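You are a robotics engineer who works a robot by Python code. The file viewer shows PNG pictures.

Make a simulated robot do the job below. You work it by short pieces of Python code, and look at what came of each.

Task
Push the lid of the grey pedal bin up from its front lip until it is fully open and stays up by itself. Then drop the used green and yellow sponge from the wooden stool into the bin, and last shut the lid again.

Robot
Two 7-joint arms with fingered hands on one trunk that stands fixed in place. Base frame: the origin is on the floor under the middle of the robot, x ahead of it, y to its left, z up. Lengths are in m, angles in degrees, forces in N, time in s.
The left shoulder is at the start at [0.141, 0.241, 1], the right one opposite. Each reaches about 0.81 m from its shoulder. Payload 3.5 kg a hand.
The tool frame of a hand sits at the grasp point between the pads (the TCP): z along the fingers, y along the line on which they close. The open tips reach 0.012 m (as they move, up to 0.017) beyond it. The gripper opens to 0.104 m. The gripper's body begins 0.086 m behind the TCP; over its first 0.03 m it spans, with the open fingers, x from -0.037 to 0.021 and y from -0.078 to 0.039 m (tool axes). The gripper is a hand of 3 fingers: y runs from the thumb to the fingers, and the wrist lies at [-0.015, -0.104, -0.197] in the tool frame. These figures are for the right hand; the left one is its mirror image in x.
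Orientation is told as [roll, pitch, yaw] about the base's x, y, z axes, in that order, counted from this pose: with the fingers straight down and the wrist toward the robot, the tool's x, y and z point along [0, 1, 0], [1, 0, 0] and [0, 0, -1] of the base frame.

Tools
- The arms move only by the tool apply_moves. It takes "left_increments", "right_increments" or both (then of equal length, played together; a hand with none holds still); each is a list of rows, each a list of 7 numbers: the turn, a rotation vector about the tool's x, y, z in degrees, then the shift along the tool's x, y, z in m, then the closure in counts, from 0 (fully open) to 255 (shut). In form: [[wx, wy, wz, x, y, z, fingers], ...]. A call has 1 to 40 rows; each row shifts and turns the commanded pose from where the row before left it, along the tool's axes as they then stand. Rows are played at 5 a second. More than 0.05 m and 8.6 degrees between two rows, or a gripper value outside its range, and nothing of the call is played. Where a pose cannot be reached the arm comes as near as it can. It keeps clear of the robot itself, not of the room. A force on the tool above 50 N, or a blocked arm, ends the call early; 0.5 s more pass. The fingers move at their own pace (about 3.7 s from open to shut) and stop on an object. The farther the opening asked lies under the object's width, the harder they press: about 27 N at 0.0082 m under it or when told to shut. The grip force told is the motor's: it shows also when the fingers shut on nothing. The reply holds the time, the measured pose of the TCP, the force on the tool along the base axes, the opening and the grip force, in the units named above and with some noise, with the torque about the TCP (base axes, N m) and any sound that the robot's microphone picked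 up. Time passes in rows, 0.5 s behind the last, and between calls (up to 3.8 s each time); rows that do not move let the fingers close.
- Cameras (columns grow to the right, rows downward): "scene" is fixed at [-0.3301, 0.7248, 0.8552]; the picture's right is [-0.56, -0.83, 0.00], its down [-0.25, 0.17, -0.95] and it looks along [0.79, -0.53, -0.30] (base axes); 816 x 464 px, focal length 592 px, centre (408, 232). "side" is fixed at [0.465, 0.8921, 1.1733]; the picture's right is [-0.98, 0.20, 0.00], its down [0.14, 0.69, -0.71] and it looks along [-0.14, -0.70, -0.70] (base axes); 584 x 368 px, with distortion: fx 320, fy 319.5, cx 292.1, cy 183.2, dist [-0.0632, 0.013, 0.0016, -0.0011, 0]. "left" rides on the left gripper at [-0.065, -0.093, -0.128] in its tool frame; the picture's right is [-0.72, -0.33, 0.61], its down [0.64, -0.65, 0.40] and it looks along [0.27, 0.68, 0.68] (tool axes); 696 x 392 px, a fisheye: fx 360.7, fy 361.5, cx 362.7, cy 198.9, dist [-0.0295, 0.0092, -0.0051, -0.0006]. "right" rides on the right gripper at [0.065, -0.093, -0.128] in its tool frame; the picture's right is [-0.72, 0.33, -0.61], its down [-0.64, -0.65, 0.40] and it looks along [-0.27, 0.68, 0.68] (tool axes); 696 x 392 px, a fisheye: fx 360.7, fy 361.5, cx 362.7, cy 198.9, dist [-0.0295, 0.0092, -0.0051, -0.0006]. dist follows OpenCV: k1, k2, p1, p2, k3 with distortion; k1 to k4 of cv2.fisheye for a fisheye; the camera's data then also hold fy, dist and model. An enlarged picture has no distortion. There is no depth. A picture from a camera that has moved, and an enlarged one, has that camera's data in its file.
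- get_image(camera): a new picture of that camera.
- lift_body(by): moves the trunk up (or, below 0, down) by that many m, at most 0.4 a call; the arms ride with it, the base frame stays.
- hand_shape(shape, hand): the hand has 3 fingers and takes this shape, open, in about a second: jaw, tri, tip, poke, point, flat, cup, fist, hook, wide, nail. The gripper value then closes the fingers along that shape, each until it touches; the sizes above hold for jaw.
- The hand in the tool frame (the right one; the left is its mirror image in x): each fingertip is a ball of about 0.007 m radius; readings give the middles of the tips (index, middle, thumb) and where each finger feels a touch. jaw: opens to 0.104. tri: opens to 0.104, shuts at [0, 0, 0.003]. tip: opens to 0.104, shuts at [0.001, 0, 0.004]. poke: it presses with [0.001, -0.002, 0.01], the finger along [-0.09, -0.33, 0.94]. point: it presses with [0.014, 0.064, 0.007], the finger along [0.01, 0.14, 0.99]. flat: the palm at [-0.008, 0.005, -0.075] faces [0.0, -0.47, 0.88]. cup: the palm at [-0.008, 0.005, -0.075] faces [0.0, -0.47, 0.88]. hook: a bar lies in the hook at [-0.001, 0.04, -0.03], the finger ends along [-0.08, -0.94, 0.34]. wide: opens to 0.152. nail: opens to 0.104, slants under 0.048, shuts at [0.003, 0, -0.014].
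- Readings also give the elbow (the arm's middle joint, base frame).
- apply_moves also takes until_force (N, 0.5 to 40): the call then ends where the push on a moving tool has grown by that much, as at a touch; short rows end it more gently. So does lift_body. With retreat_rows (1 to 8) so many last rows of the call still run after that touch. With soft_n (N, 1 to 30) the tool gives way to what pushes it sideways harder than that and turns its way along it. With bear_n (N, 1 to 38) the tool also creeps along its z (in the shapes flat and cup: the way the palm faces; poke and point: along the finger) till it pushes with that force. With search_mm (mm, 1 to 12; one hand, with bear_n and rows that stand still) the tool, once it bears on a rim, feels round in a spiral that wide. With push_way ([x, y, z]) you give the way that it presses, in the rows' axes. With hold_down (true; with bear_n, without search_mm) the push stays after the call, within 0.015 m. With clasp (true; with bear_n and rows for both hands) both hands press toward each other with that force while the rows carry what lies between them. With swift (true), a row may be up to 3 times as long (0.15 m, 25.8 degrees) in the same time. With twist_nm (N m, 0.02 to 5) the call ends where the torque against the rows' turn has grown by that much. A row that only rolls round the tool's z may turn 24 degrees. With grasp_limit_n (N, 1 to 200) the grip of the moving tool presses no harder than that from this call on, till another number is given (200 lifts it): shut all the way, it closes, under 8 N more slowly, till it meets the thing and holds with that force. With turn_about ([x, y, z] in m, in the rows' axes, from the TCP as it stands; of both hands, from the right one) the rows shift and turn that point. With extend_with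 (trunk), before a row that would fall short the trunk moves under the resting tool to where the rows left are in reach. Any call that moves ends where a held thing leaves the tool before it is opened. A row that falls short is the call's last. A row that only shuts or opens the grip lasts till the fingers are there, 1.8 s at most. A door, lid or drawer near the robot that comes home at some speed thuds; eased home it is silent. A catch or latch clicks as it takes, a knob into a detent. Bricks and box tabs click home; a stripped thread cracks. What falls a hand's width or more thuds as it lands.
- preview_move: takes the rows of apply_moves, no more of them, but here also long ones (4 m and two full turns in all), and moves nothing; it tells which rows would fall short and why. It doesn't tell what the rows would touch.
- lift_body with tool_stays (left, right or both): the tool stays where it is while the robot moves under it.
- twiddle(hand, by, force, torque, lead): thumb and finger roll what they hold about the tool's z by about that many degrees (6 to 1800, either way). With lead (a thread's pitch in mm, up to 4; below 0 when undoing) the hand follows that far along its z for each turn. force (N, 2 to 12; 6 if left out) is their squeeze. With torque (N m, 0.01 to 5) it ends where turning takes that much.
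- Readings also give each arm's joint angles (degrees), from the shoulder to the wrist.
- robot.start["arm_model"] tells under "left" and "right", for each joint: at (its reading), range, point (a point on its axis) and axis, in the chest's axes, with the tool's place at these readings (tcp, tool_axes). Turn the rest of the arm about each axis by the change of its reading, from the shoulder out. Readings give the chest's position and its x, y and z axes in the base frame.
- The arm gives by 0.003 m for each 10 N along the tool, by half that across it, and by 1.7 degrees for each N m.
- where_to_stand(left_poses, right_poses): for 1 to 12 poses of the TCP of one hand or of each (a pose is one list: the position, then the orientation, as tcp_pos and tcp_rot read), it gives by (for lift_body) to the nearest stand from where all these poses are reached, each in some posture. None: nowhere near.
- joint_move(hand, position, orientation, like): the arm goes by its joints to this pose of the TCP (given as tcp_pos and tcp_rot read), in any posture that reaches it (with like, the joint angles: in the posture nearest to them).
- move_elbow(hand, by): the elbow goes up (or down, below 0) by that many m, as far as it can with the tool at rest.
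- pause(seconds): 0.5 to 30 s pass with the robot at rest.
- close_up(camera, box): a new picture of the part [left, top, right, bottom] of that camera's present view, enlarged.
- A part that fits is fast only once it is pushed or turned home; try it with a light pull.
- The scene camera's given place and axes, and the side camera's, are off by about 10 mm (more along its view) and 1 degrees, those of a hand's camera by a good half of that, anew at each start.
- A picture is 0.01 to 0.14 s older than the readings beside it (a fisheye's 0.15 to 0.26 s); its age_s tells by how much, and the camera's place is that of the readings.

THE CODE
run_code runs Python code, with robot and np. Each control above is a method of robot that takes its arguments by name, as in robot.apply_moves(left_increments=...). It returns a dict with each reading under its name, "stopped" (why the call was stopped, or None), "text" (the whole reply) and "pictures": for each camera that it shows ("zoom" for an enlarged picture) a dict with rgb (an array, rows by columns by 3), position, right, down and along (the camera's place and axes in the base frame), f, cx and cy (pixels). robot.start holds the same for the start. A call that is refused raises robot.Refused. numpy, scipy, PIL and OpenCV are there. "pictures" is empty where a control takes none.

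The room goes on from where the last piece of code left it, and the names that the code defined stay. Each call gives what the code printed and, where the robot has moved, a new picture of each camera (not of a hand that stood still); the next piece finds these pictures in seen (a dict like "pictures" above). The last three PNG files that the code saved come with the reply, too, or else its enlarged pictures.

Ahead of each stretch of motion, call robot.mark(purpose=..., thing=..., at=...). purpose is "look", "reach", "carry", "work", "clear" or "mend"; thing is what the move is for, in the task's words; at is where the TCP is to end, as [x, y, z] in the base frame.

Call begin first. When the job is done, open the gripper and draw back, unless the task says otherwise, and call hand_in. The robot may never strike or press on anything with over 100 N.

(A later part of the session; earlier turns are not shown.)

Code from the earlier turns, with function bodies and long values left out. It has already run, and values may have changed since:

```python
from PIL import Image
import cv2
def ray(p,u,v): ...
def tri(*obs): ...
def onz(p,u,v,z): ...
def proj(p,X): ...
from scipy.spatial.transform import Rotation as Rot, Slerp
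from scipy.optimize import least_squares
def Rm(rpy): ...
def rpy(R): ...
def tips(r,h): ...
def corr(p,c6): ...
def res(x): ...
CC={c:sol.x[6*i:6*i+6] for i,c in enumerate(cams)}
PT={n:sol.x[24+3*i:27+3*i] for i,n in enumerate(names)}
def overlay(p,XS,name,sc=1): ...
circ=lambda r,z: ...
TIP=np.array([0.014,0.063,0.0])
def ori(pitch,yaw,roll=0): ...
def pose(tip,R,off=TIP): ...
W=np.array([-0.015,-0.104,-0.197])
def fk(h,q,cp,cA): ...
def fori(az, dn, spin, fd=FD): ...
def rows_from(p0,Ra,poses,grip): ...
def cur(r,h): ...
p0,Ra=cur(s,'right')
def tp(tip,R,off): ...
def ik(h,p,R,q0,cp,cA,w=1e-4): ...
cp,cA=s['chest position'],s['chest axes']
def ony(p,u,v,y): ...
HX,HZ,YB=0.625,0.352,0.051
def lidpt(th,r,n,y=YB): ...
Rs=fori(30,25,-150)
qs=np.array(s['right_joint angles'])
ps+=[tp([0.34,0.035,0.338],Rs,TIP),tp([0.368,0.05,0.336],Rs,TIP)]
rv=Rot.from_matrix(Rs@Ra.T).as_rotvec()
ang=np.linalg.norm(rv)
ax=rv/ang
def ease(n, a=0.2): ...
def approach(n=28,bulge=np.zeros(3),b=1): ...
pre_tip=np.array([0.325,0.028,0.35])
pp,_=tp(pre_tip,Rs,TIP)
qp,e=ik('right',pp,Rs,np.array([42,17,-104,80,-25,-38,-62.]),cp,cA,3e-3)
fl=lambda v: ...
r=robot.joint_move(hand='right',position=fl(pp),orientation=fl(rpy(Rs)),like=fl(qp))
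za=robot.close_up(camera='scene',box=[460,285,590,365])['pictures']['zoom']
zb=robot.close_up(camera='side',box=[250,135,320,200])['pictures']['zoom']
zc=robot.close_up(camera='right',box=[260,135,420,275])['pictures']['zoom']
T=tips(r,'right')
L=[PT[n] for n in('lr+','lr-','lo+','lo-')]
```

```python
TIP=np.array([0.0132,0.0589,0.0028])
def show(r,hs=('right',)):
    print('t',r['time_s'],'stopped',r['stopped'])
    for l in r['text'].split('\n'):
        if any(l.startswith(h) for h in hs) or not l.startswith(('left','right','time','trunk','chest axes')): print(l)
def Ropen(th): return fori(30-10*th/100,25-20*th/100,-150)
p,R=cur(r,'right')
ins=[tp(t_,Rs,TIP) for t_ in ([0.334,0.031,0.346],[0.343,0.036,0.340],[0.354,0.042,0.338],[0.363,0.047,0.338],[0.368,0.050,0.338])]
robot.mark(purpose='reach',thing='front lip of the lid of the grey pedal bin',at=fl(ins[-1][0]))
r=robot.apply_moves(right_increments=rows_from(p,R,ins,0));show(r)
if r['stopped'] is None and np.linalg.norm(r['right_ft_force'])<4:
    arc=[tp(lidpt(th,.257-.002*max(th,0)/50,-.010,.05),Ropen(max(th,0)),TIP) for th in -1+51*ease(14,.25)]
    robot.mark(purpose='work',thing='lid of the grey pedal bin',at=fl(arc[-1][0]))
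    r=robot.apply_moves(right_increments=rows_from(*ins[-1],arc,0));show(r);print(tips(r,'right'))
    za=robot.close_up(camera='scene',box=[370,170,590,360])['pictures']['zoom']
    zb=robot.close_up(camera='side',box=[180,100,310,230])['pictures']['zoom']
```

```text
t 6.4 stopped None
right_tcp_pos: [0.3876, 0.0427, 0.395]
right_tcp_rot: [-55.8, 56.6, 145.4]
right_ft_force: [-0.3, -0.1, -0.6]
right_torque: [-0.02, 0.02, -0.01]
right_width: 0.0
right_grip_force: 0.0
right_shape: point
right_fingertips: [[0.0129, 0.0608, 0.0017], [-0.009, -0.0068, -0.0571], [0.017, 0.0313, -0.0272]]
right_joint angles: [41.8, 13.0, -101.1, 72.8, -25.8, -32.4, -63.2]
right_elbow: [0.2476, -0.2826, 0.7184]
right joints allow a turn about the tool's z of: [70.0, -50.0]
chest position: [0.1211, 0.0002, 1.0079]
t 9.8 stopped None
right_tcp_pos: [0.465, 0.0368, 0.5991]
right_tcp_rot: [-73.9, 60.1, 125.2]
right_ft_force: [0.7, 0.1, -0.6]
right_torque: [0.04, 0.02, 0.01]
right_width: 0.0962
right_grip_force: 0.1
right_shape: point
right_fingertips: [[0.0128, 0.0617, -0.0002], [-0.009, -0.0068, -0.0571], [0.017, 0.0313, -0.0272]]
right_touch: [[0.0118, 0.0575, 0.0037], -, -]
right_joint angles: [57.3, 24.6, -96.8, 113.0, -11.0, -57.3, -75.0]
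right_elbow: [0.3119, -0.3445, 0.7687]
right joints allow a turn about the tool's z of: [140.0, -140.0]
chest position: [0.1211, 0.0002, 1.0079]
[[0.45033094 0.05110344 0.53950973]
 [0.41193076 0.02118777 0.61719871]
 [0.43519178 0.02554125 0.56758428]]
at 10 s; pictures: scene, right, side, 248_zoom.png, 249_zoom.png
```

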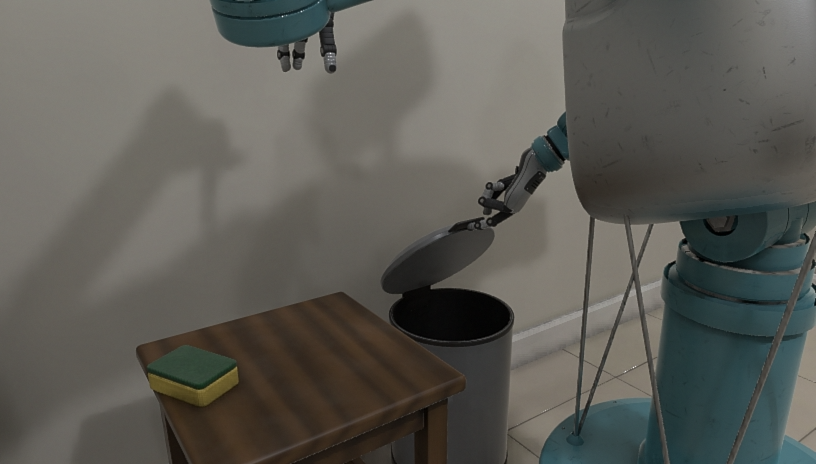

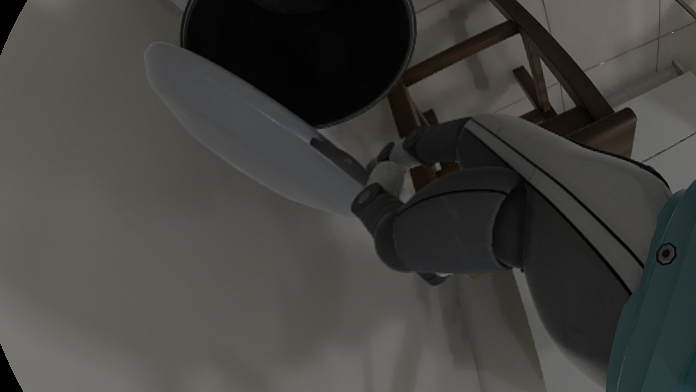

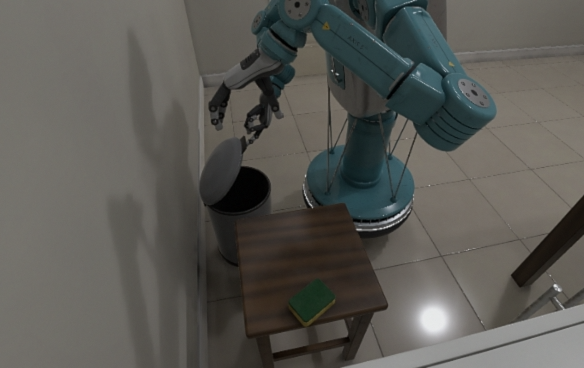

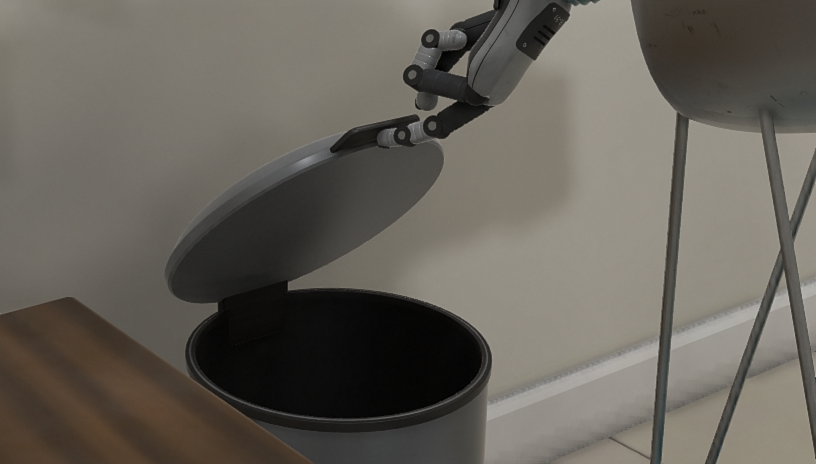

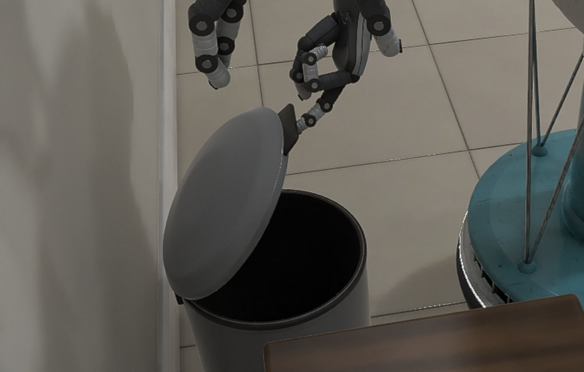

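```python
za=robot.close_up(camera='scene',box=[435,205,505,245])['pictures']['zoom']
zb=robot.close_up(camera='side',box=[225,125,265,165])['pictures']['zoom']
zc=robot.close_up(camera='scene',box=[370,205,510,310])['pictures']['zoom']
def lidmodel(th,H=None):
    hx,hz=H if H is not None else (HX,HZ)
    t=np.linspace(0,2*np.pi,60)
    C=np.stack([.5043+.1247*np.cos(t),.051+.1247*np.sin(t),0*t+.349],1)
    Lp=np.array([PT[n] for n in('lr+','lr-','lo+','lo-')]);Lp[:,2]=.357
    X=np.r_[Lp,C]-[hx,0,hz]
    return X@Rot.from_euler('y',th,degrees=True).as_matrix().T+[hx,0,hz]
M=lidmodel(49.5)
overlay(corr(za,CC['scene']),[M],'o1.png');overlay(corr(zb,CC['side']),[M],'o2.png');overlay(corr(zc,CC['scene']),[M],'o3.png')
print(proj(corr(za,CC['scene']),M[:4]),proj(corr(zb,CC['side']),M[:4]))
```

```text
[[133.70091478 272.96526576]
 [510.44376265 188.68475083]
 [228.53613965 176.60381247]
 [560.37298174 101.62666381]] [[250.40725682 264.14869021]
 [232.60025442 131.50737425]
 [289.26160222 204.97008776]
 [273.60069151  89.30198552]]
at 10 s; pictures: o1.png, o2.png, o3.png
```

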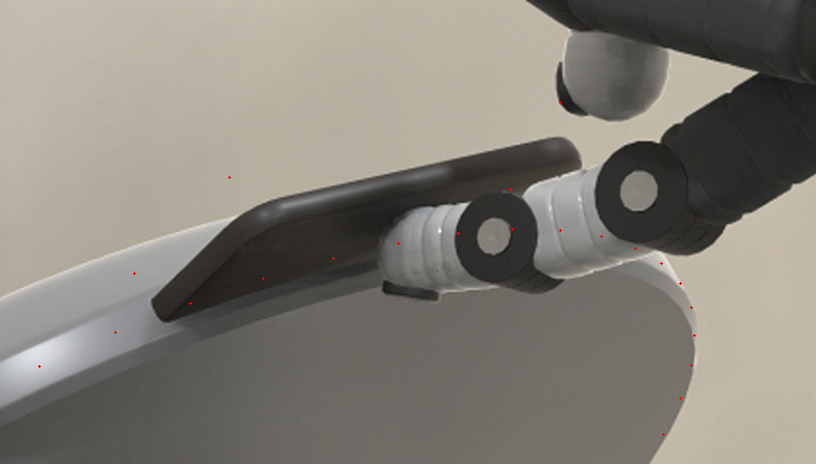

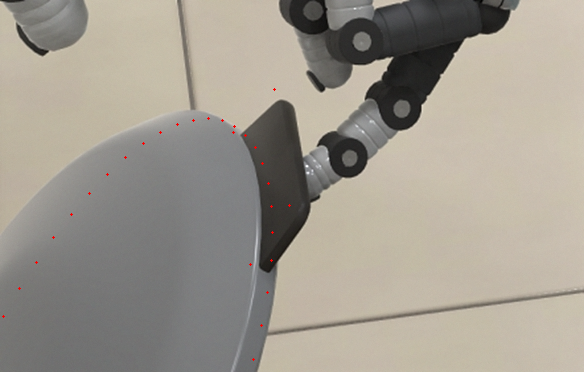

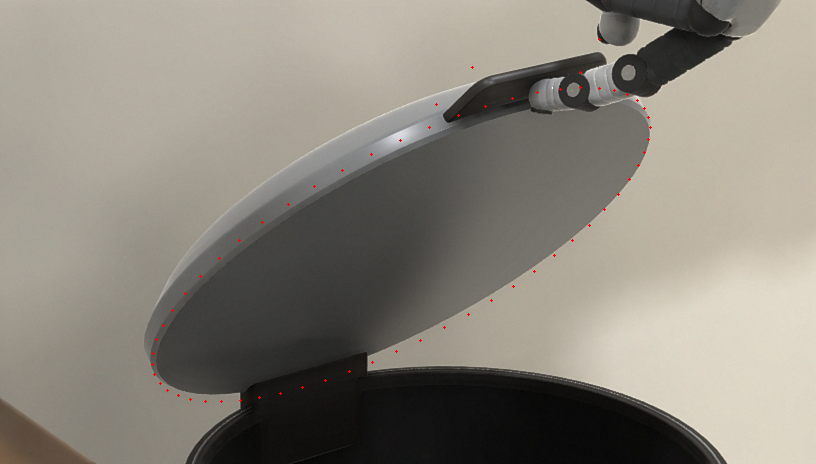

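```python
ca,cb,cc_=corr(za,CC['scene']),corr(zb,CC['side']),corr(zc,CC['scene'])
rim=[(156,352),(163,378),(185,391),(215,394),(240,392),(380,348),(450,315),(520,275),(580,230),(630,178),(649,135),(200,284),(300,208),(400,153)]
def e(x):
    th,hx,hz,zr=x
    M=lidmodel(th,(hx,hz))
    o=list((proj(ca,M[[0,2,3]])-[(151,302),(255,204),(572,131)]).ravel()/7)+list((proj(cb,M[:4])-[(261,268),(241,134),(303,211),(285,95)]).ravel()/3)
    t=np.linspace(0,2*np.pi,3000)
    C=np.stack([.5043+.1247*np.cos(t),.051+.1247*np.sin(t),0*t+zr],1)-[hx,0,hz]
    U=proj(cc_,C@Rot.from_euler('y',th,degrees=True).as_matrix().T+[hx,0,hz])
    o+=[np.linalg.norm(U-uv,axis=1).min()/2.5 for uv in rim]+[(zr-.349)/.001]
    return np.array(o)
o=least_squares(e,[48,.625,.352,.349],x_scale=[1,.005,.005,.005],diff_step=1e-4);print(o.x,o.fun.round(1))
T=tips(r,'right');print('tip radius',np.hypot(T[0,0]-o.x[1],T[0,2]-o.x[2]),'edge',np.hypot(.3606-o.x[1],.354-o.x[2]))
```

```text
[47.14577622  0.63112741  0.34933152  0.34826606] [-0.5 -0.9 -1.3  0.1  0.8 -0.3  0.3  0.4  0.8  0.8  0.   0.1  0.6  0.3
  1.9  1.7  0.2  0.3  0.4  0.4  0.3  0.1  0.3  0.8  1.5  0.9  0.9  0.4
 -0.7]
tip radius 0.2624025817790431 edge 0.2705676932812722
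at 10 s; pictures: none, as the robot has not moved
```

```python
HX,HZ=0.631,0.3493
TIP=np.array([0.0128,0.0617,0.0])
p,R=cur(r,'right')
arc=[tp(lidpt(th,.2624-.002*(th-47)/33,-.003,.051),Ropen(50+(th-47)*30/33),TIP) for th in 47+33*ease(9,.25)]
arc2=[tp(lidpt(th,.2604,-.003,.051),Ropen(th),TIP) for th in np.arange(81,91.1,1)]
robot.mark(purpose='work',thing='lid of the grey pedal bin',at=fl(arc2[-1][0]))
r=robot.apply_moves(right_increments=rows_from(p,R,arc,0));show(r);print(tips(r,'right'))
if r['stopped'] is None and np.linalg.norm(r['right_ft_force'])<2.5:
    r=robot.apply_moves(right_increments=rows_from(*arc[-1],arc2,0),until_force=2);show(r);print(tips(r,'right'))
za=robot.close_up(camera='scene',box=[360,140,560,340])['pictures']['zoom']
zb=robot.close_up(camera='side',box=[160,80,290,230])['pictures']['zoom']
```

```text
t 12.1 stopped None
right_tcp_pos: [0.5897, 0.0328, 0.664]
right_tcp_rot: [-86.1, 60.0, 111.9]
right_ft_force: [0.1, 0.1, -0.1]
right_torque: [0.01, 0.0, 0.01]
right_width: 0.0962
right_grip_force: 0.0
right_shape: point
right_fingertips: [[0.0145, 0.062, 0.0], [-0.009, -0.0068, -0.0571], [0.017, 0.0313, -0.0272]]
right_joint angles: [69.7, 23.8, -89.6, 104.4, 0.7, -48.4, -78.4]
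right_elbow: [0.3592, -0.3355, 0.8143]
right joints allow a turn about the tool's z of: [170.0, -160.0]
chest position: [0.1211, 0.0002, 1.0079]
[[0.58189523 0.04957087 0.60307321]
 [0.53452445 0.01896106 0.67632039]
 [0.5624922  0.02462576 0.6293381 ]]
t 14.9 stopped None
right_tcp_pos: [0.6371, 0.0325, 0.6676]
right_tcp_rot: [-91.2, 60.0, 106.5]
right_ft_force: [0.0, -1.0, -0.2]
right_torque: [0.02, -0.02, 0.0]
right_width: 0.0003
right_grip_force: 0.0
right_shape: point
right_fingertips: [[0.0141, 0.0623, -0.0003], [-0.009, -0.0068, -0.0571], [0.017, 0.0313, -0.0272]]
right_joint angles: [72.0, 21.4, -88.1, 95.2, 1.5, -41.9, -78.9]
right_elbow: [0.3715, -0.3243, 0.8202]
right joints allow a turn about the tool's z of: [170.0, -170.0]
chest position: [0.1211, 0.0002, 1.0079]
[[0.63171735 0.05065516 0.60659502]
 [0.58122926 0.01945143 0.67739008]
 [0.61124293 0.02529706 0.63171045]]
at 15 s; pictures: scene, right, side, 256_zoom.png, 257_zoom.png
```

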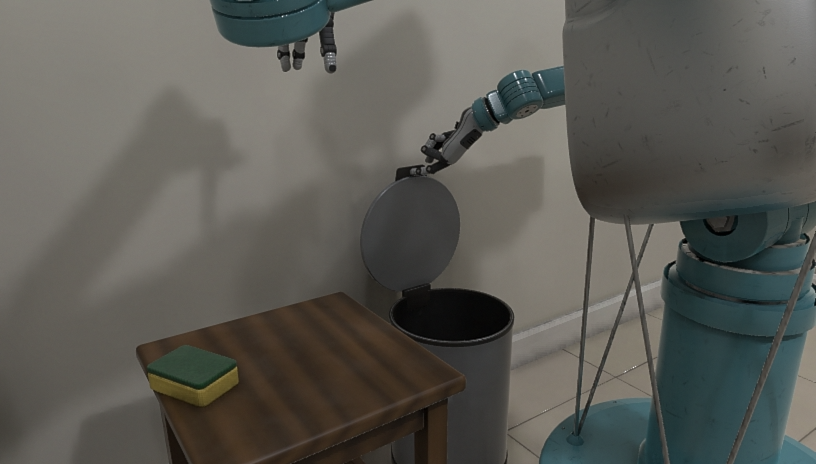

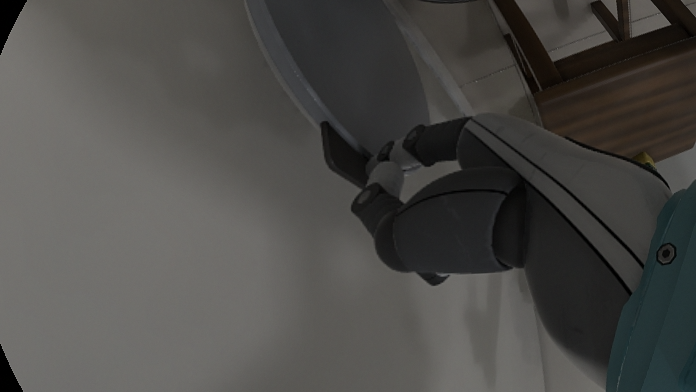

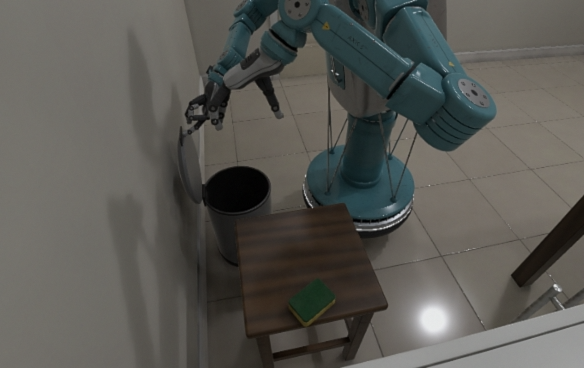

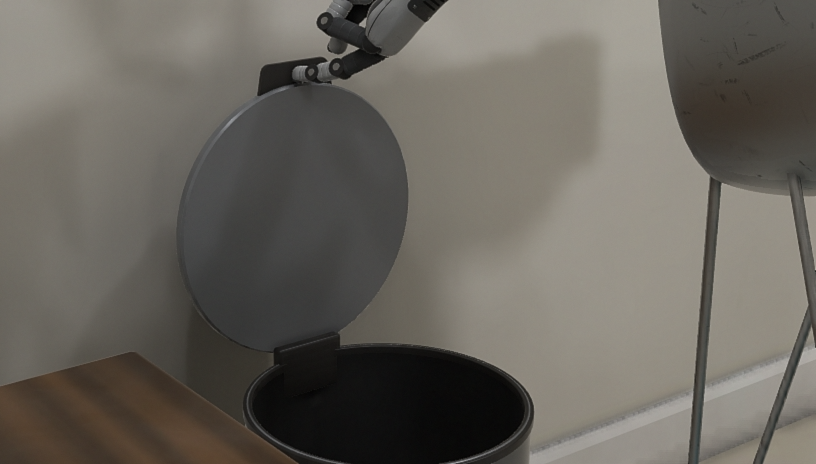

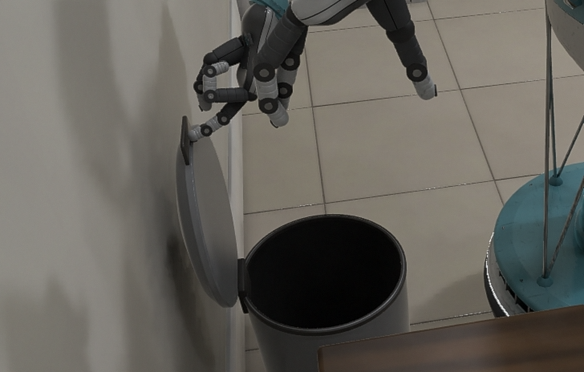

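```python
za=robot.close_up(camera='scene',box=[380,150,450,195])['pictures']['zoom']
zb=robot.close_up(camera='side',box=[165,118,215,210])['pictures']['zoom']
zc=robot.close_up(camera='side',box=[170,115,205,150])['pictures']['zoom']
M=lidmodel(91)
overlay(corr(za,CC['scene']),[M],'o1.png');overlay(corr(zc,CC['side']),[M],'o3.png')
cb=corr(zb,CC['side'])
overlay(cb,[M,[lidpt(91,.127,n) for n in np.arange(0,.071,.01)],[[x,y,z] for x,z in((.685,0),(.70,.08)) for y in np.arange(-.5,.3,.03)]],'o2.png',2)
```

```text
at 15 s; pictures: o1.png, o3.png, o2.png
```

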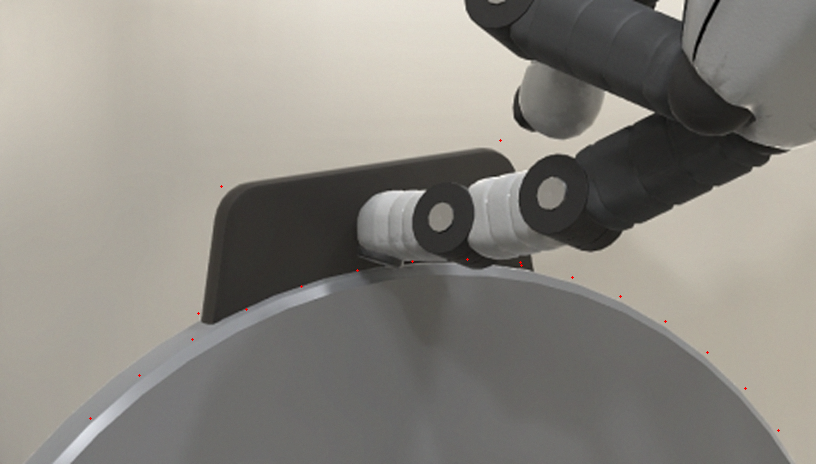

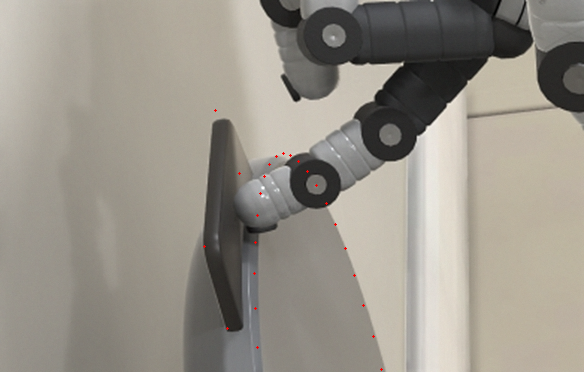

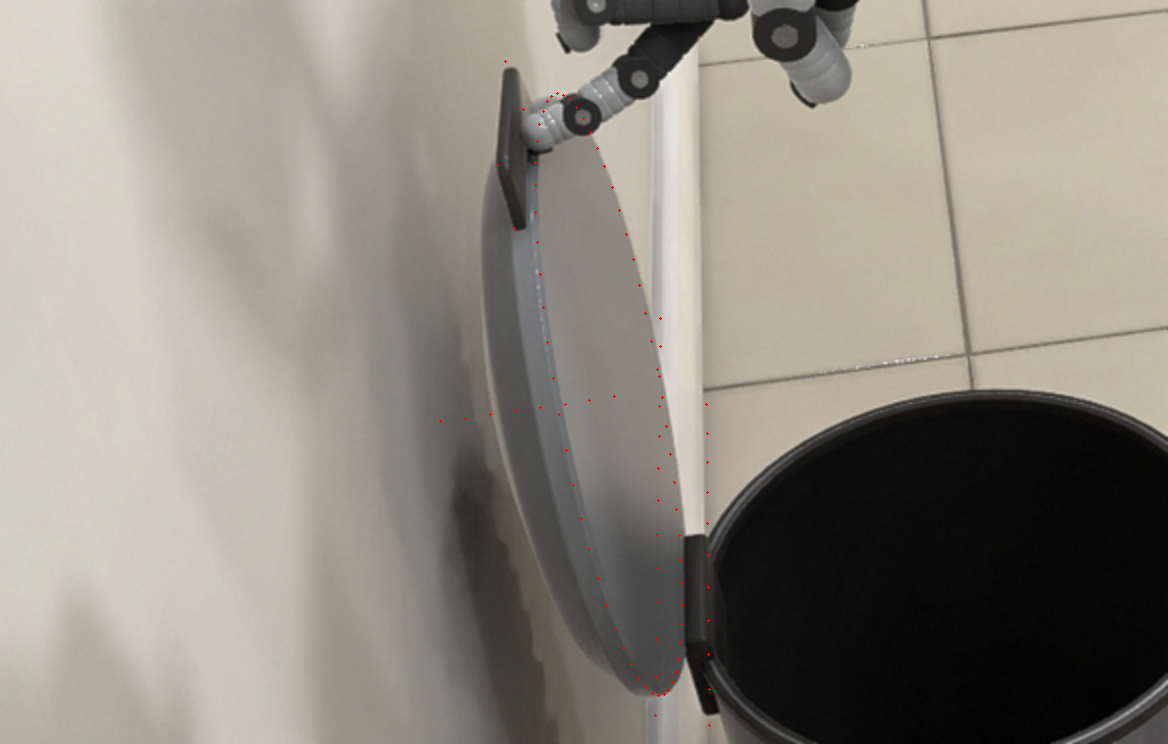

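```python
ref_side=robot.close_up(camera='side',box=[165,115,285,225])['pictures']['zoom']
p,R=cur(r,'right')
arc3=[tp(lidpt(th,.2604,-.003,.051),Ropen(91),TIP) for th in np.arange(91.75,99.3,.75)]
robot.mark(purpose='work',thing='lid of the grey pedal bin',at=fl(arc3[-1][0]))
r=robot.apply_moves(right_increments=rows_from(*arc2[-1],arc3,0),until_force=1.5);show(r);print(tips(r,'right'))
zb=robot.close_up(camera='side',box=[165,115,285,225])['pictures']['zoom']
zc=robot.close_up(camera='side',box=[160,115,200,155])['pictures']['zoom']
```

```text
t 16.5 stopped stopped in row 6 (right hand): the force on the tool changed by as much as was asked; the commanded pose now lies on the row's line, as far along as the tool got
right_tcp_pos: [0.6496, 0.0311, 0.6679]
right_tcp_rot: [-91.0, 60.0, 106.7]
right_ft_force: [0.2, -0.9, -0.9]
right_torque: [0.0, 0.06, 0.03]
right_width: 0.0003
right_grip_force: 0.0
right_shape: point
right_fingertips: [[0.0127, 0.0628, -0.0011], [-0.009, -0.0068, -0.0571], [0.017, 0.0313, -0.0272]]
right_touch: [[0.015, 0.0622, 0.0059], -, -]
right_joint angles: [73.1, 20.7, -88.1, 92.5, 3.1, -39.9, -79.5]
right_elbow: [0.3758, -0.3183, 0.8254]
right joints allow a turn about the tool's z of: [150.0, -160.0]
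chest position: [0.1211, 0.0002, 1.0079]
stopped in row 6 (right hand): the force on the tool changed by as much as was asked; the commanded pose now lies on the row's line, as far along as the tool got
[[0.64290057 0.05037432 0.60715497]
 [0.59375183 0.01803021 0.67779002]
 [0.62368632 0.02386707 0.63205735]]
at 16 s; pictures: scene, right, side, 262_zoom.png, 264_zoom.png, 265_zoom.png
```

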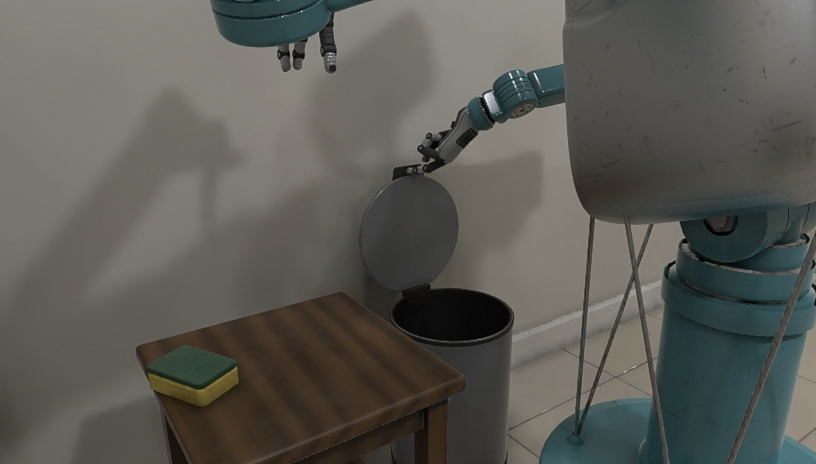

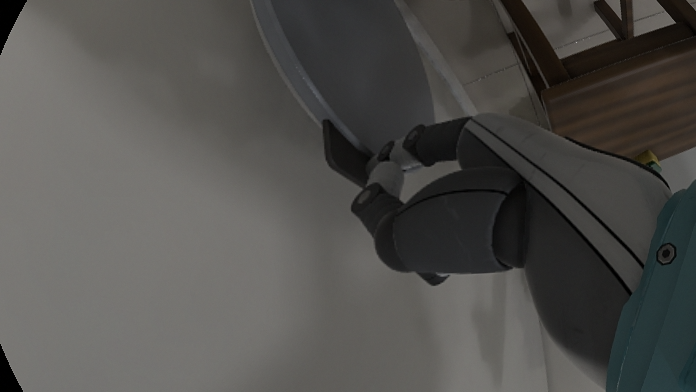

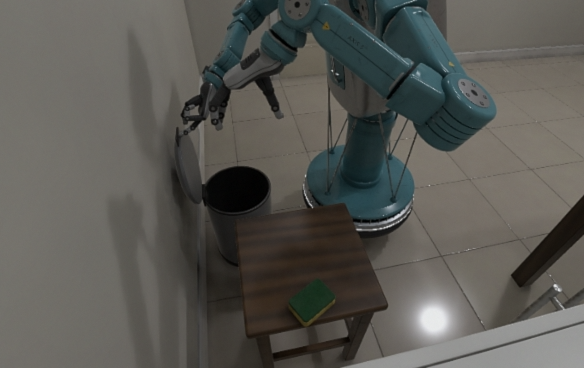

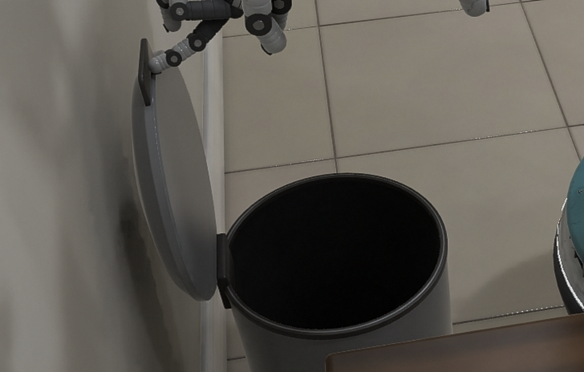

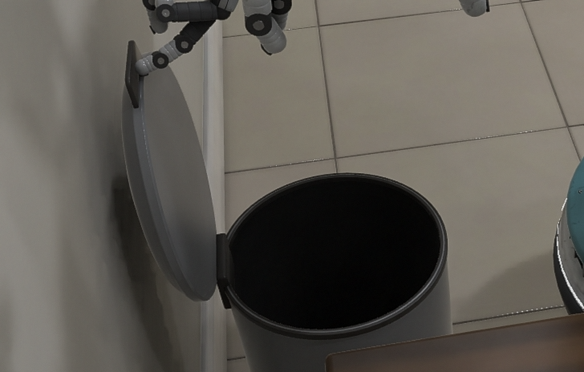

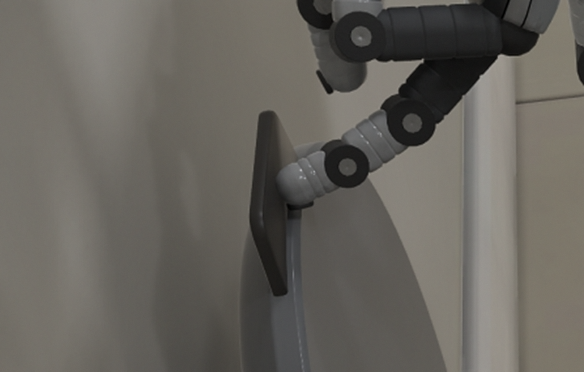

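```python
z_before=zc;zb_before=zb
p,R=cur(r,'right')
ps=[(p+np.array([0.001*i,0,0]),R) for i in (1,2,3,4,4,4)]
robot.mark(purpose='work',thing='lid of the grey pedal bin',at=fl(ps[-1][0]))
r=robot.apply_moves(right_increments=rows_from(p,R,ps,0),until_force=3.5);show(r);print(tips(r,'right'))
zb=robot.close_up(camera='side',box=[165,115,285,225])['pictures']['zoom']
zc=robot.close_up(camera='side',box=[160,115,200,155])['pictures']['zoom']
def anag(a,b,name,sc=2):
    A=cv2.cvtColor(a['rgb'],cv2.COLOR_RGB2GRAY);B=cv2.cvtColor(b['rgb'],cv2.COLOR_RGB2GRAY)
    im=np.clip(np.stack([A,B,B],2)*1.7,0,255).astype(np.uint8);Image.fromarray(cv2.resize(im,None,fx=sc,fy=sc)).save(name)
anag(zb_before,zb,'o1.png');anag(z_before,zc,'o2.png')
```

```text
t 17.7 stopped stopped in row 4 (right hand): the force on the tool changed by as much as was asked; the commanded pose now lies on the row's line, as far along as the tool got
right_tcp_pos: [0.65, 0.0311, 0.6681]
right_tcp_rot: [-90.7, 60.0, 107.0]
right_ft_force: [-0.5, -0.2, 0.4]
right_torque: [0.05, 0.07, 0.06]
right_width: 0.0959
right_grip_force: 0.1
right_shape: point
right_fingertips: [[0.0146, 0.0622, 0.0], [-0.009, -0.0068, -0.0571], [0.017, 0.0313, -0.0272]]
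right_touch: [[0.017, 0.0645, 0.0049], -, -]
right_joint angles: [73.2, 20.7, -88.2, 92.5, 3.3, -39.8, -79.5]
right_elbow: [0.3764, -0.3187, 0.8275]
right joints allow a turn about the tool's z of: [150.0, -160.0]
chest position: [0.121, 0.0002, 1.0079]
stopped in row 4 (right hand): the force on the tool changed by as much as was asked; the commanded pose now lies on the row's line, as far along as the tool got
[[0.64477428 0.04880264 0.60693376]
 [0.59418598 0.01799861 0.67813984]
 [0.62400169 0.02382169 0.63232789]]
at 18 s; pictures: scene, right, side, o1.png, o2.png
```

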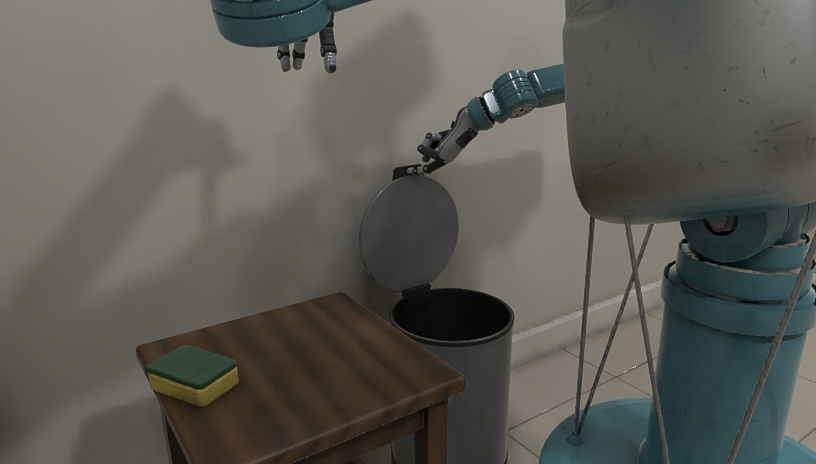

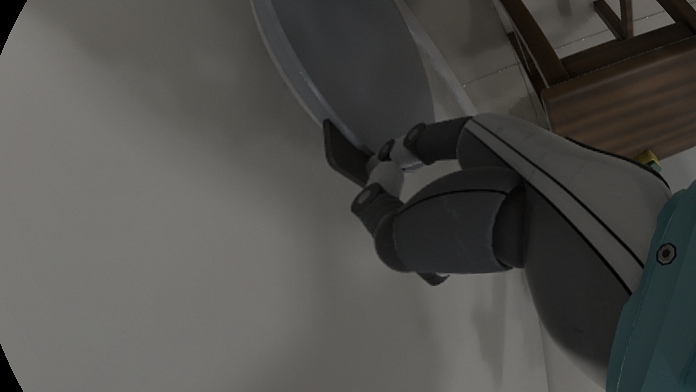

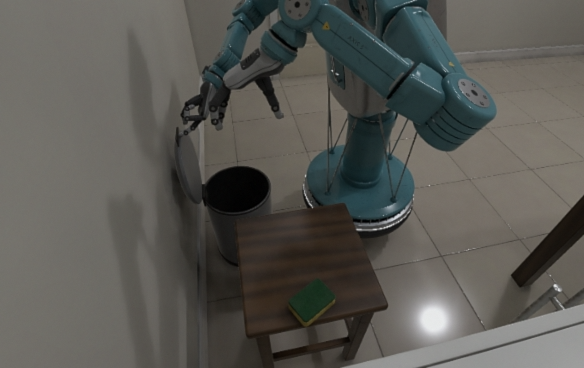

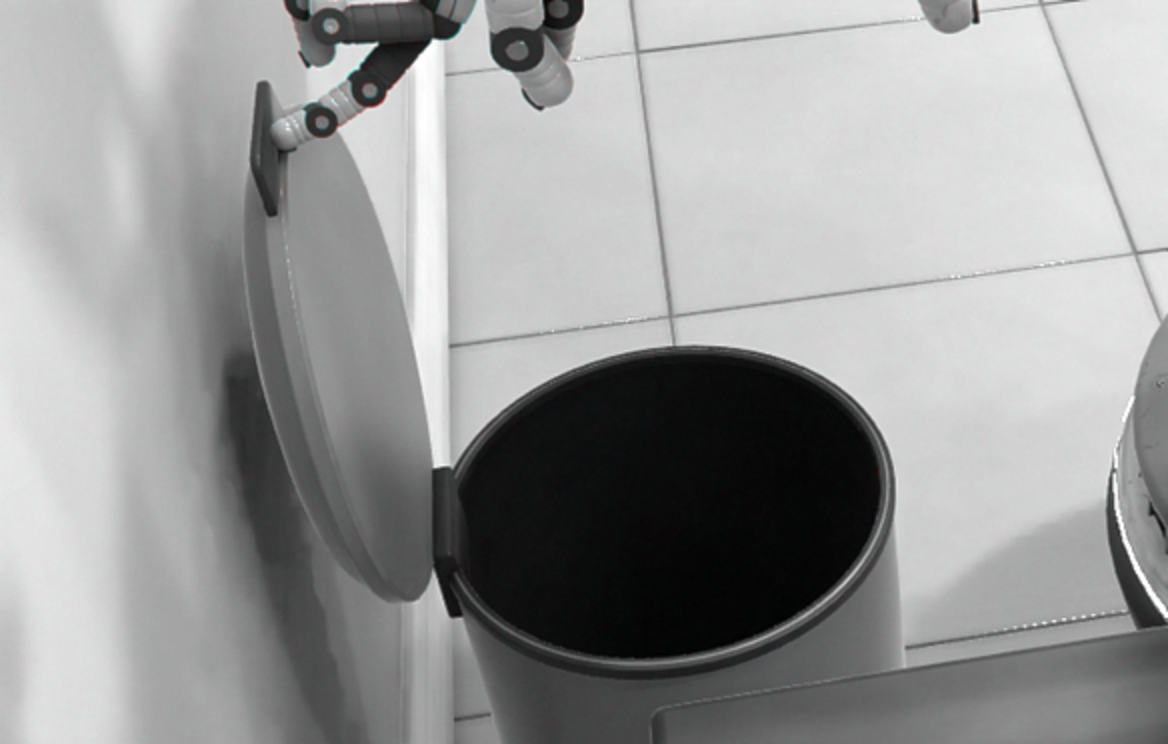

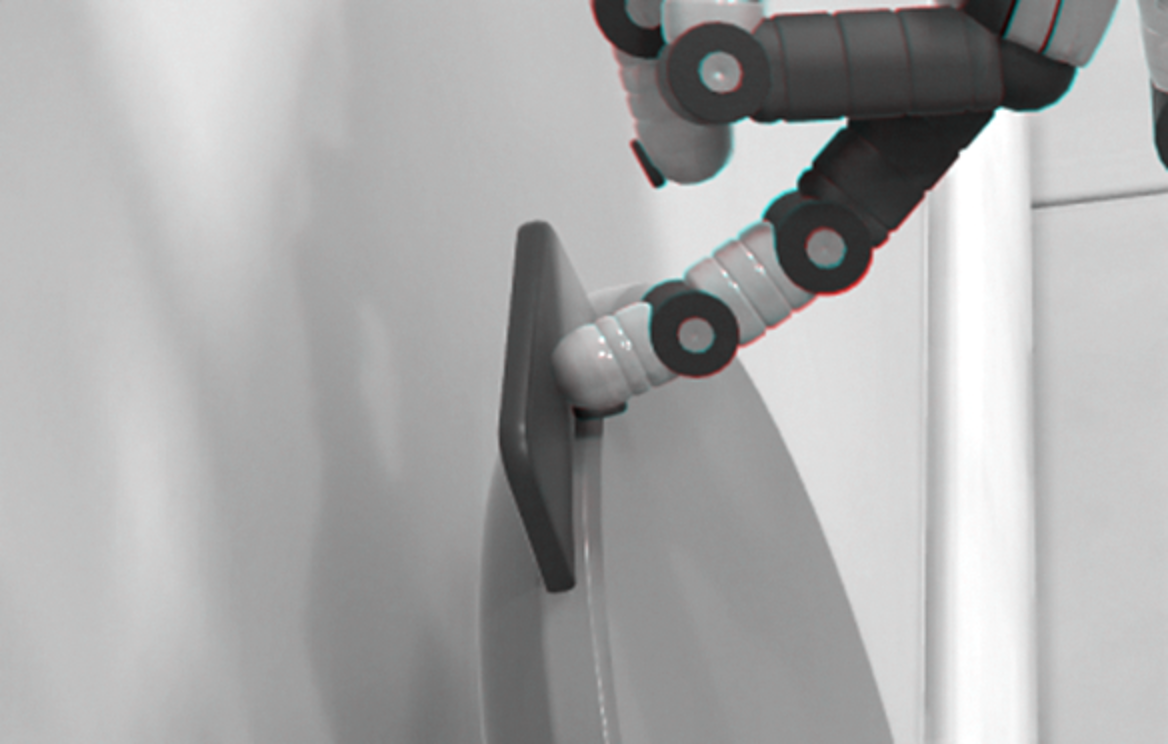

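```python
from scipy.special import comb
def bez(Pts,ks):
    Pts=np.array(Pts,float);n=len(Pts)-1;u=np.linspace(0,1,400)
    B=sum(comb(n,i)*((1-u)**(n-i)*u**i)[:,None]*Pts[i] for i in range(n+1))
    sL=np.r_[0,np.cumsum(np.linalg.norm(np.diff(B,axis=0),axis=1))];sL/=sL[-1]
    return np.stack([np.interp(ks,sL,B[:,j]) for j in range(3)],1)
def path(Pts,Ra_,Rb_,n,a=.25,rot_end=1.0):
    ks=ease(n,a);sl=Slerp([0,1],Rot.from_matrix([Ra_,Rb_]))
    return [(x,sl(min(1,k/rot_end)).as_matrix()) for x,k in zip(bez(Pts,ks),ks)]
def lim(rows): 
    a=np.array(rows);return np.linalg.norm(a[:,:3],axis=1).max().round(1),np.linalg.norm(a[:,3:6],axis=1).max().round(3)
SP=np.mean([PT[n] for n in 'ABCD'],0);dl=PT['A']-PT['B']+PT['D']-PT['C'];yawS=np.degrees(np.arctan2(dl[1],dl[0]))-90
print(SP,yawS)
G=np.array([SP[0],SP[1],0.469]);RG=ori(0,yawS)
G=G-RG@np.array([0.001,0,0])
pl,Rl=cur(r,'left');pr,Rr=cur(r,'right')
Lp=path([pl,G+[0,0,.2],G+[0,0,.12],G],Rl,RG,20,.3,.8)
def Rcage(phi,gam=30,beta=35):
    # palm toward the wall, pitched by beta, leaned to the right by gam, then carried round the hinge axis by phi
    return Rot.from_euler('y',-phi,degrees=True).as_matrix()@Rot.from_euler('x',gam,degrees=True).as_matrix()@Rot.from_euler('y',-beta,degrees=True).as_matrix()@Rm([0,0,180])
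print('cage',rpy(Rcage(0)),Rot.from_matrix(Rr.T@Rcage(0)).magnitude()*57.3,[round(Rot.from_matrix(Rs.T@Rcage(ph)).magnitude()*57.3) for ph in (20,30,40,50)])
Rw=Slerp([0,1],Rot.from_matrix([Rr,Rcage(0)]))(0.6).as_matrix()
Wt=np.array([0.575,-0.09,0.68])
Rp=path([pr,pr+[-.06,0,0],Wt],Rr,Rw,12,.3)
Rp[0]=(Rp[0][0],Rr)
Rp+=[Rp[-1]]*8
lr=rows_from(pl,Rl,Lp,35);rr=rows_from(pr,Rr,Rp,0);print(lim(lr),lim(rr))
print([ (p+R@TIP).round(3).tolist() for p,R in Rp[:12]])
print(robot.preview_move(left_increments=lr,right_increments=rr)['text'])
```

```text
[0.35827015 0.57652299 0.48191454] -62.35397891419278
cage [-35.17673778  29.78400984 160.70465726] 48.80389358935624 [11, 2, 9, 19]
(np.float64(5.5), np.float64(0.033)) (np.float64(3.5), np.float64(0.018))
[[0.642, 0.05, 0.608], [0.632, 0.049, 0.608], [0.617, 0.044, 0.609], [0.599, 0.033, 0.611], [0.584, 0.018, 0.613], [0.572, 0.001, 0.615], [0.562, -0.017, 0.618], [0.554, -0.035, 0.621], [0.547, -0.054, 0.625], [0.543, -0.067, 0.627], [0.541, -0.075, 0.629], [0.54, -0.078, 0.629]]
every row is in reach
left fingertips at the last pose, as now bent (base frame): [[0.38, 0.522, 0.466], [0.395, 0.529, 0.465], [0.331, 0.628, 0.467]]
right fingertips at the last pose, as now bent (base frame): [[0.539, -0.077, 0.628], [0.532, -0.106, 0.716], [0.537, -0.102, 0.662]]
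at 18 s; pictures: scene, side
```

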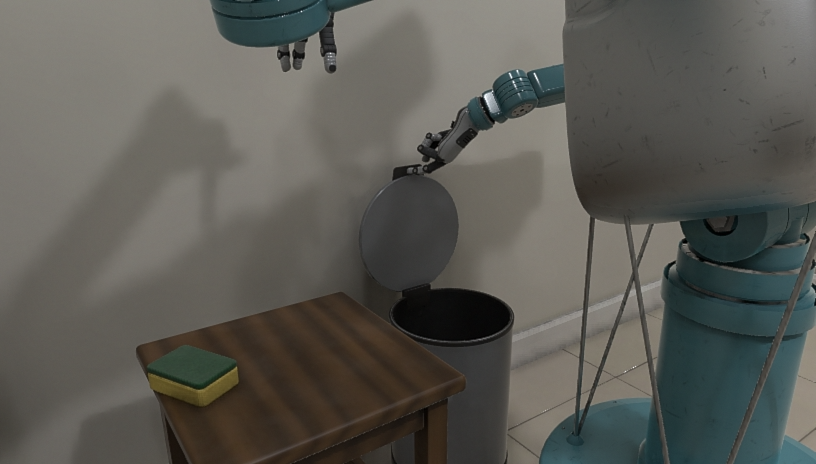

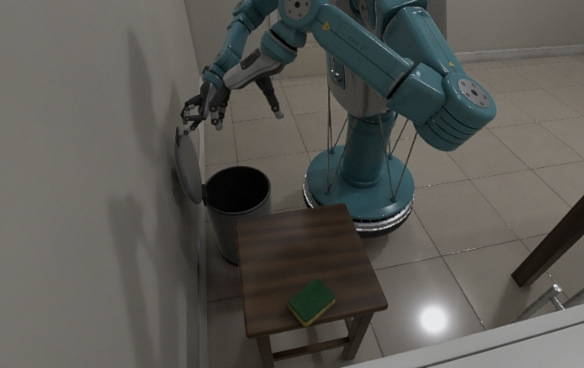

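```python
Rp=path([pr,pr+[-.06,0,0],Wt],Rr,Rw,8,.3)
robot.mark(purpose='clear',thing='lid of the grey pedal bin',at=fl(Wt))
r=robot.apply_moves(right_increments=rows_from(pr,Rr,Rp,0));show(r)
zb2=robot.close_up(camera='side',box=[165,115,285,225])['pictures']['zoom'];anag(zb,zb2,'o1.png',1)
pl,Rl=cur(r,'left')
Lp=path([pl,G+[0,0,.2],G+[0,0,.12],G],Rl,RG,17,.3,.8)
robot.mark(purpose='reach',thing='green and yellow sponge',at=fl(G))
r=robot.apply_moves(left_increments=rows_from(pl,Rl,Lp,35));show(r,('left',));print(tips(r,'left'))
Image.fromarray(robot.close_up(camera='scene',box=[100,280,320,420])['pictures']['zoom']['rgb']).save('o2.png')
Image.fromarray(robot.close_up(camera='side',box=[260,250,380,345])['pictures']['zoom']['rgb']).save('o3.png')
```

```text
t 19.8 stopped None
right_tcp_pos: [0.5749, -0.0887, 0.6806]
right_tcp_rot: [-48.8, 45.4, 147.7]
right_ft_force: [-0.2, -0.2, -0.4]
right_torque: [-0.01, 0.03, 0.01]
right_width: 0.0001
right_grip_force: 0.0
right_shape: point
right_fingertips: [[0.0146, 0.0622, 0.0], [-0.009, -0.0068, -0.0571], [0.017, 0.0313, -0.0272]]
right_joint angles: [94.8, 45.1, -100.4, 112.3, 63.7, -38.4, -105.8]
right_elbow: [0.3645, -0.4349, 0.9329]
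right joints allow a turn about the tool's z of: [160.0, -160.0]
chest position: [0.1211, 0.0002, 1.0079]
t 23.9 stopped None
left_tcp_pos: [0.3566, 0.5755, 0.4691]
left_tcp_rot: [-0.2, 0.0, -62.1]
left_ft_force: [-0.3, -0.4, 0.4]
left_torque: [0.02, -0.02, 0.0]
left_width: 0.0906
left_grip_force: 0.0
left_shape: jaw
left_fingertips: [[-0.0064, 0.052, 0.0042], [0.0109, 0.0522, 0.0037], [0.0002, -0.053, 0.0031]]
left_joint angles: [29.8, 48.0, 10.8, 25.6, 83.4, -82.9, -127.0]
left_elbow: [0.2039, 0.4663, 0.8118]
left joints allow a turn about the tool's z of: [0.0, -260.0]
chest position: [0.1211, 0.0002, 1.0079]
[[0.37526333 0.52654259 0.46492237]
 [0.39064751 0.53446179 0.46536197]
 [0.33196691 0.6224281  0.46599932]]
at 24 s; pictures: scene, right, left, side, o1.png, o2.png, o3.png
```

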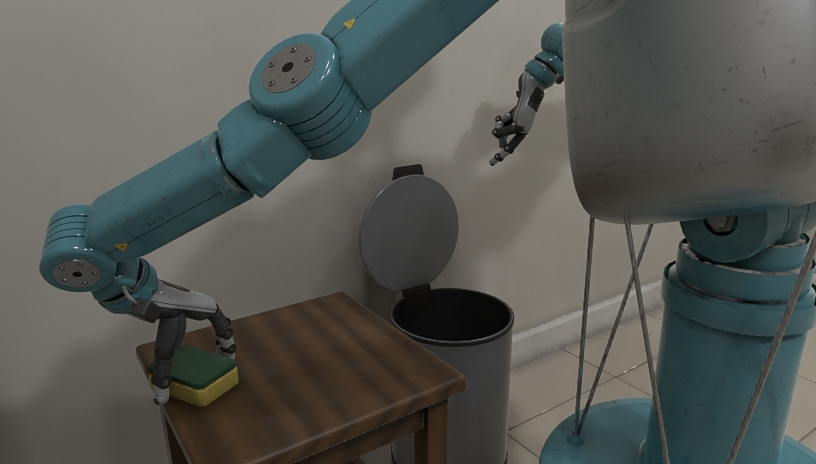

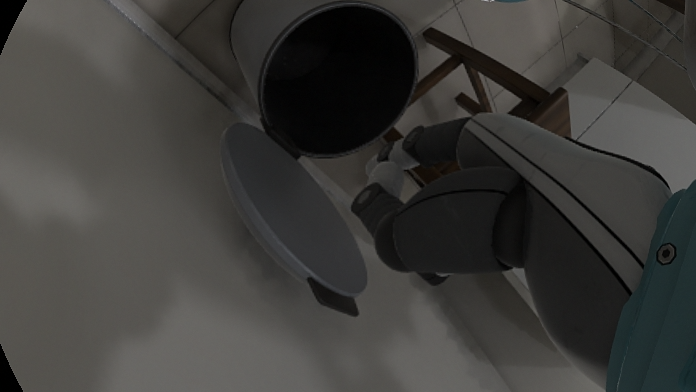

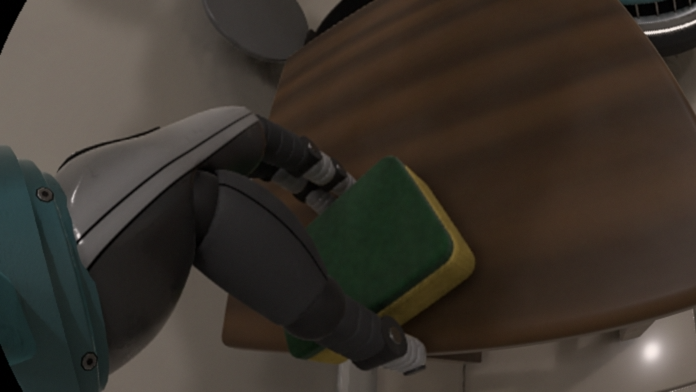

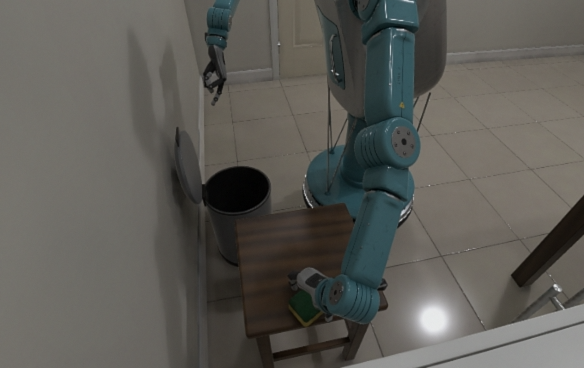

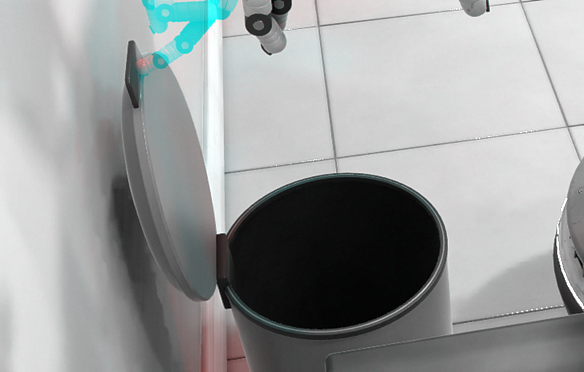

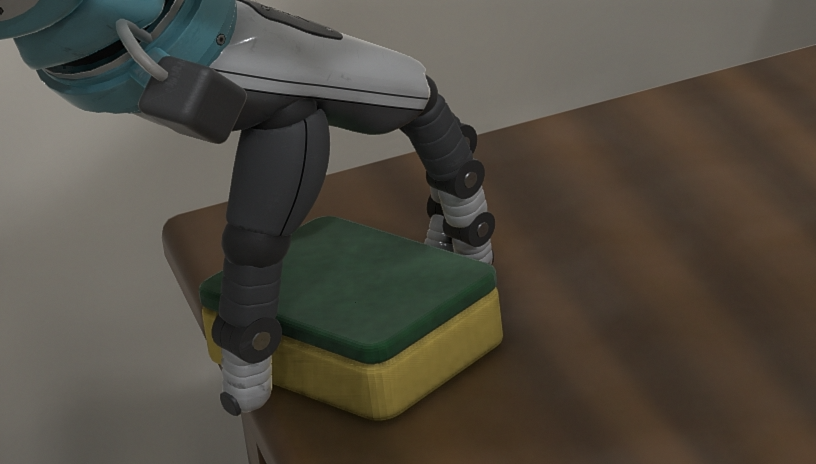

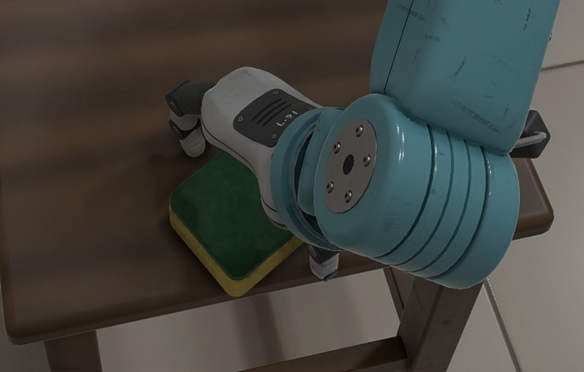

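```python
robot.mark(purpose='reach',thing='green and yellow sponge',at=fl(G))
r=robot.apply_moves(left_increments=[[0,0,0,0,0,0,140]],grasp_limit_n=8);show(r,('left',))
pl,Rl=cur(r,'left')
Dp=np.array([0.497,0.051,0.36])
Cp=path([pl,pl+[0,0,.14],[0.43,0.30,0.56],Dp+[0,0,.30],Dp+[0,0,.12],Dp],Rl,RG,22,.25)
print(np.array([p for p,R in Cp]).round(3));lr=rows_from(pl,Rl,Cp,140);print(lim(lr))
print(robot.preview_move(left_increments=lr)['text'])
Image.fromarray(robot.close_up(camera='scene',box=[100,280,320,420])['pictures']['zoom']['rgb']).save('o2.png')
```

```text
t 26.3 stopped None
left_tcp_pos: [0.3566, 0.5756, 0.4692]
left_tcp_rot: [-0.2, 0.0, -62.1]
left_ft_force: [0.4, -0.7, 0.1]
left_mean force: [0.04, 0.0, 0.0]
left_torque: [0.02, 0.02, -0.01]
left_width: 0.0454
left_grip_force: 4.5
left_shape: jaw
left_fingertips: [[-0.0062, 0.0267, 0.003], [0.011, 0.0278, 0.0037], [0.0004, -0.0314, 0.0036]]
left_joint angles: [29.7, 48.0, 10.8, 25.7, 83.4, -82.9, -127.0]
left_elbow: [0.2039, 0.4663, 0.8118]
left joints allow a turn about the tool's z of: [0.0, -260.0]
chest position: [0.1211, 0.0002, 1.0079]
[[0.357 0.575 0.476]
 [0.357 0.573 0.488]
 [0.359 0.566 0.506]
 [0.364 0.548 0.526]
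 [0.372 0.517 0.544]
 [0.383 0.477 0.558]
 [0.394 0.436 0.568]
 [0.405 0.394 0.574]
 [0.416 0.352 0.579]
 [0.428 0.309 0.581]
 [0.439 0.267 0.58 ]
 [0.45  0.224 0.577]
 [0.462 0.183 0.57 ]
 [0.473 0.142 0.556]
 [0.482 0.106 0.534]
 [0.49  0.077 0.502]
 [0.495 0.06  0.462]
 [0.496 0.054 0.426]
 [0.497 0.052 0.399]
 [0.497 0.051 0.379]
 [0.497 0.051 0.367]
 [0.497 0.051 0.36 ]]
(np.float64(0.0), np.float64(0.044))
every row is in reach
left fingertips at the last pose, as now bent (base frame): [[0.504, 0.024, 0.356], [0.519, 0.031, 0.355], [0.482, 0.08, 0.356]]
at 26 s; pictures: scene, left, side, o2.png
```

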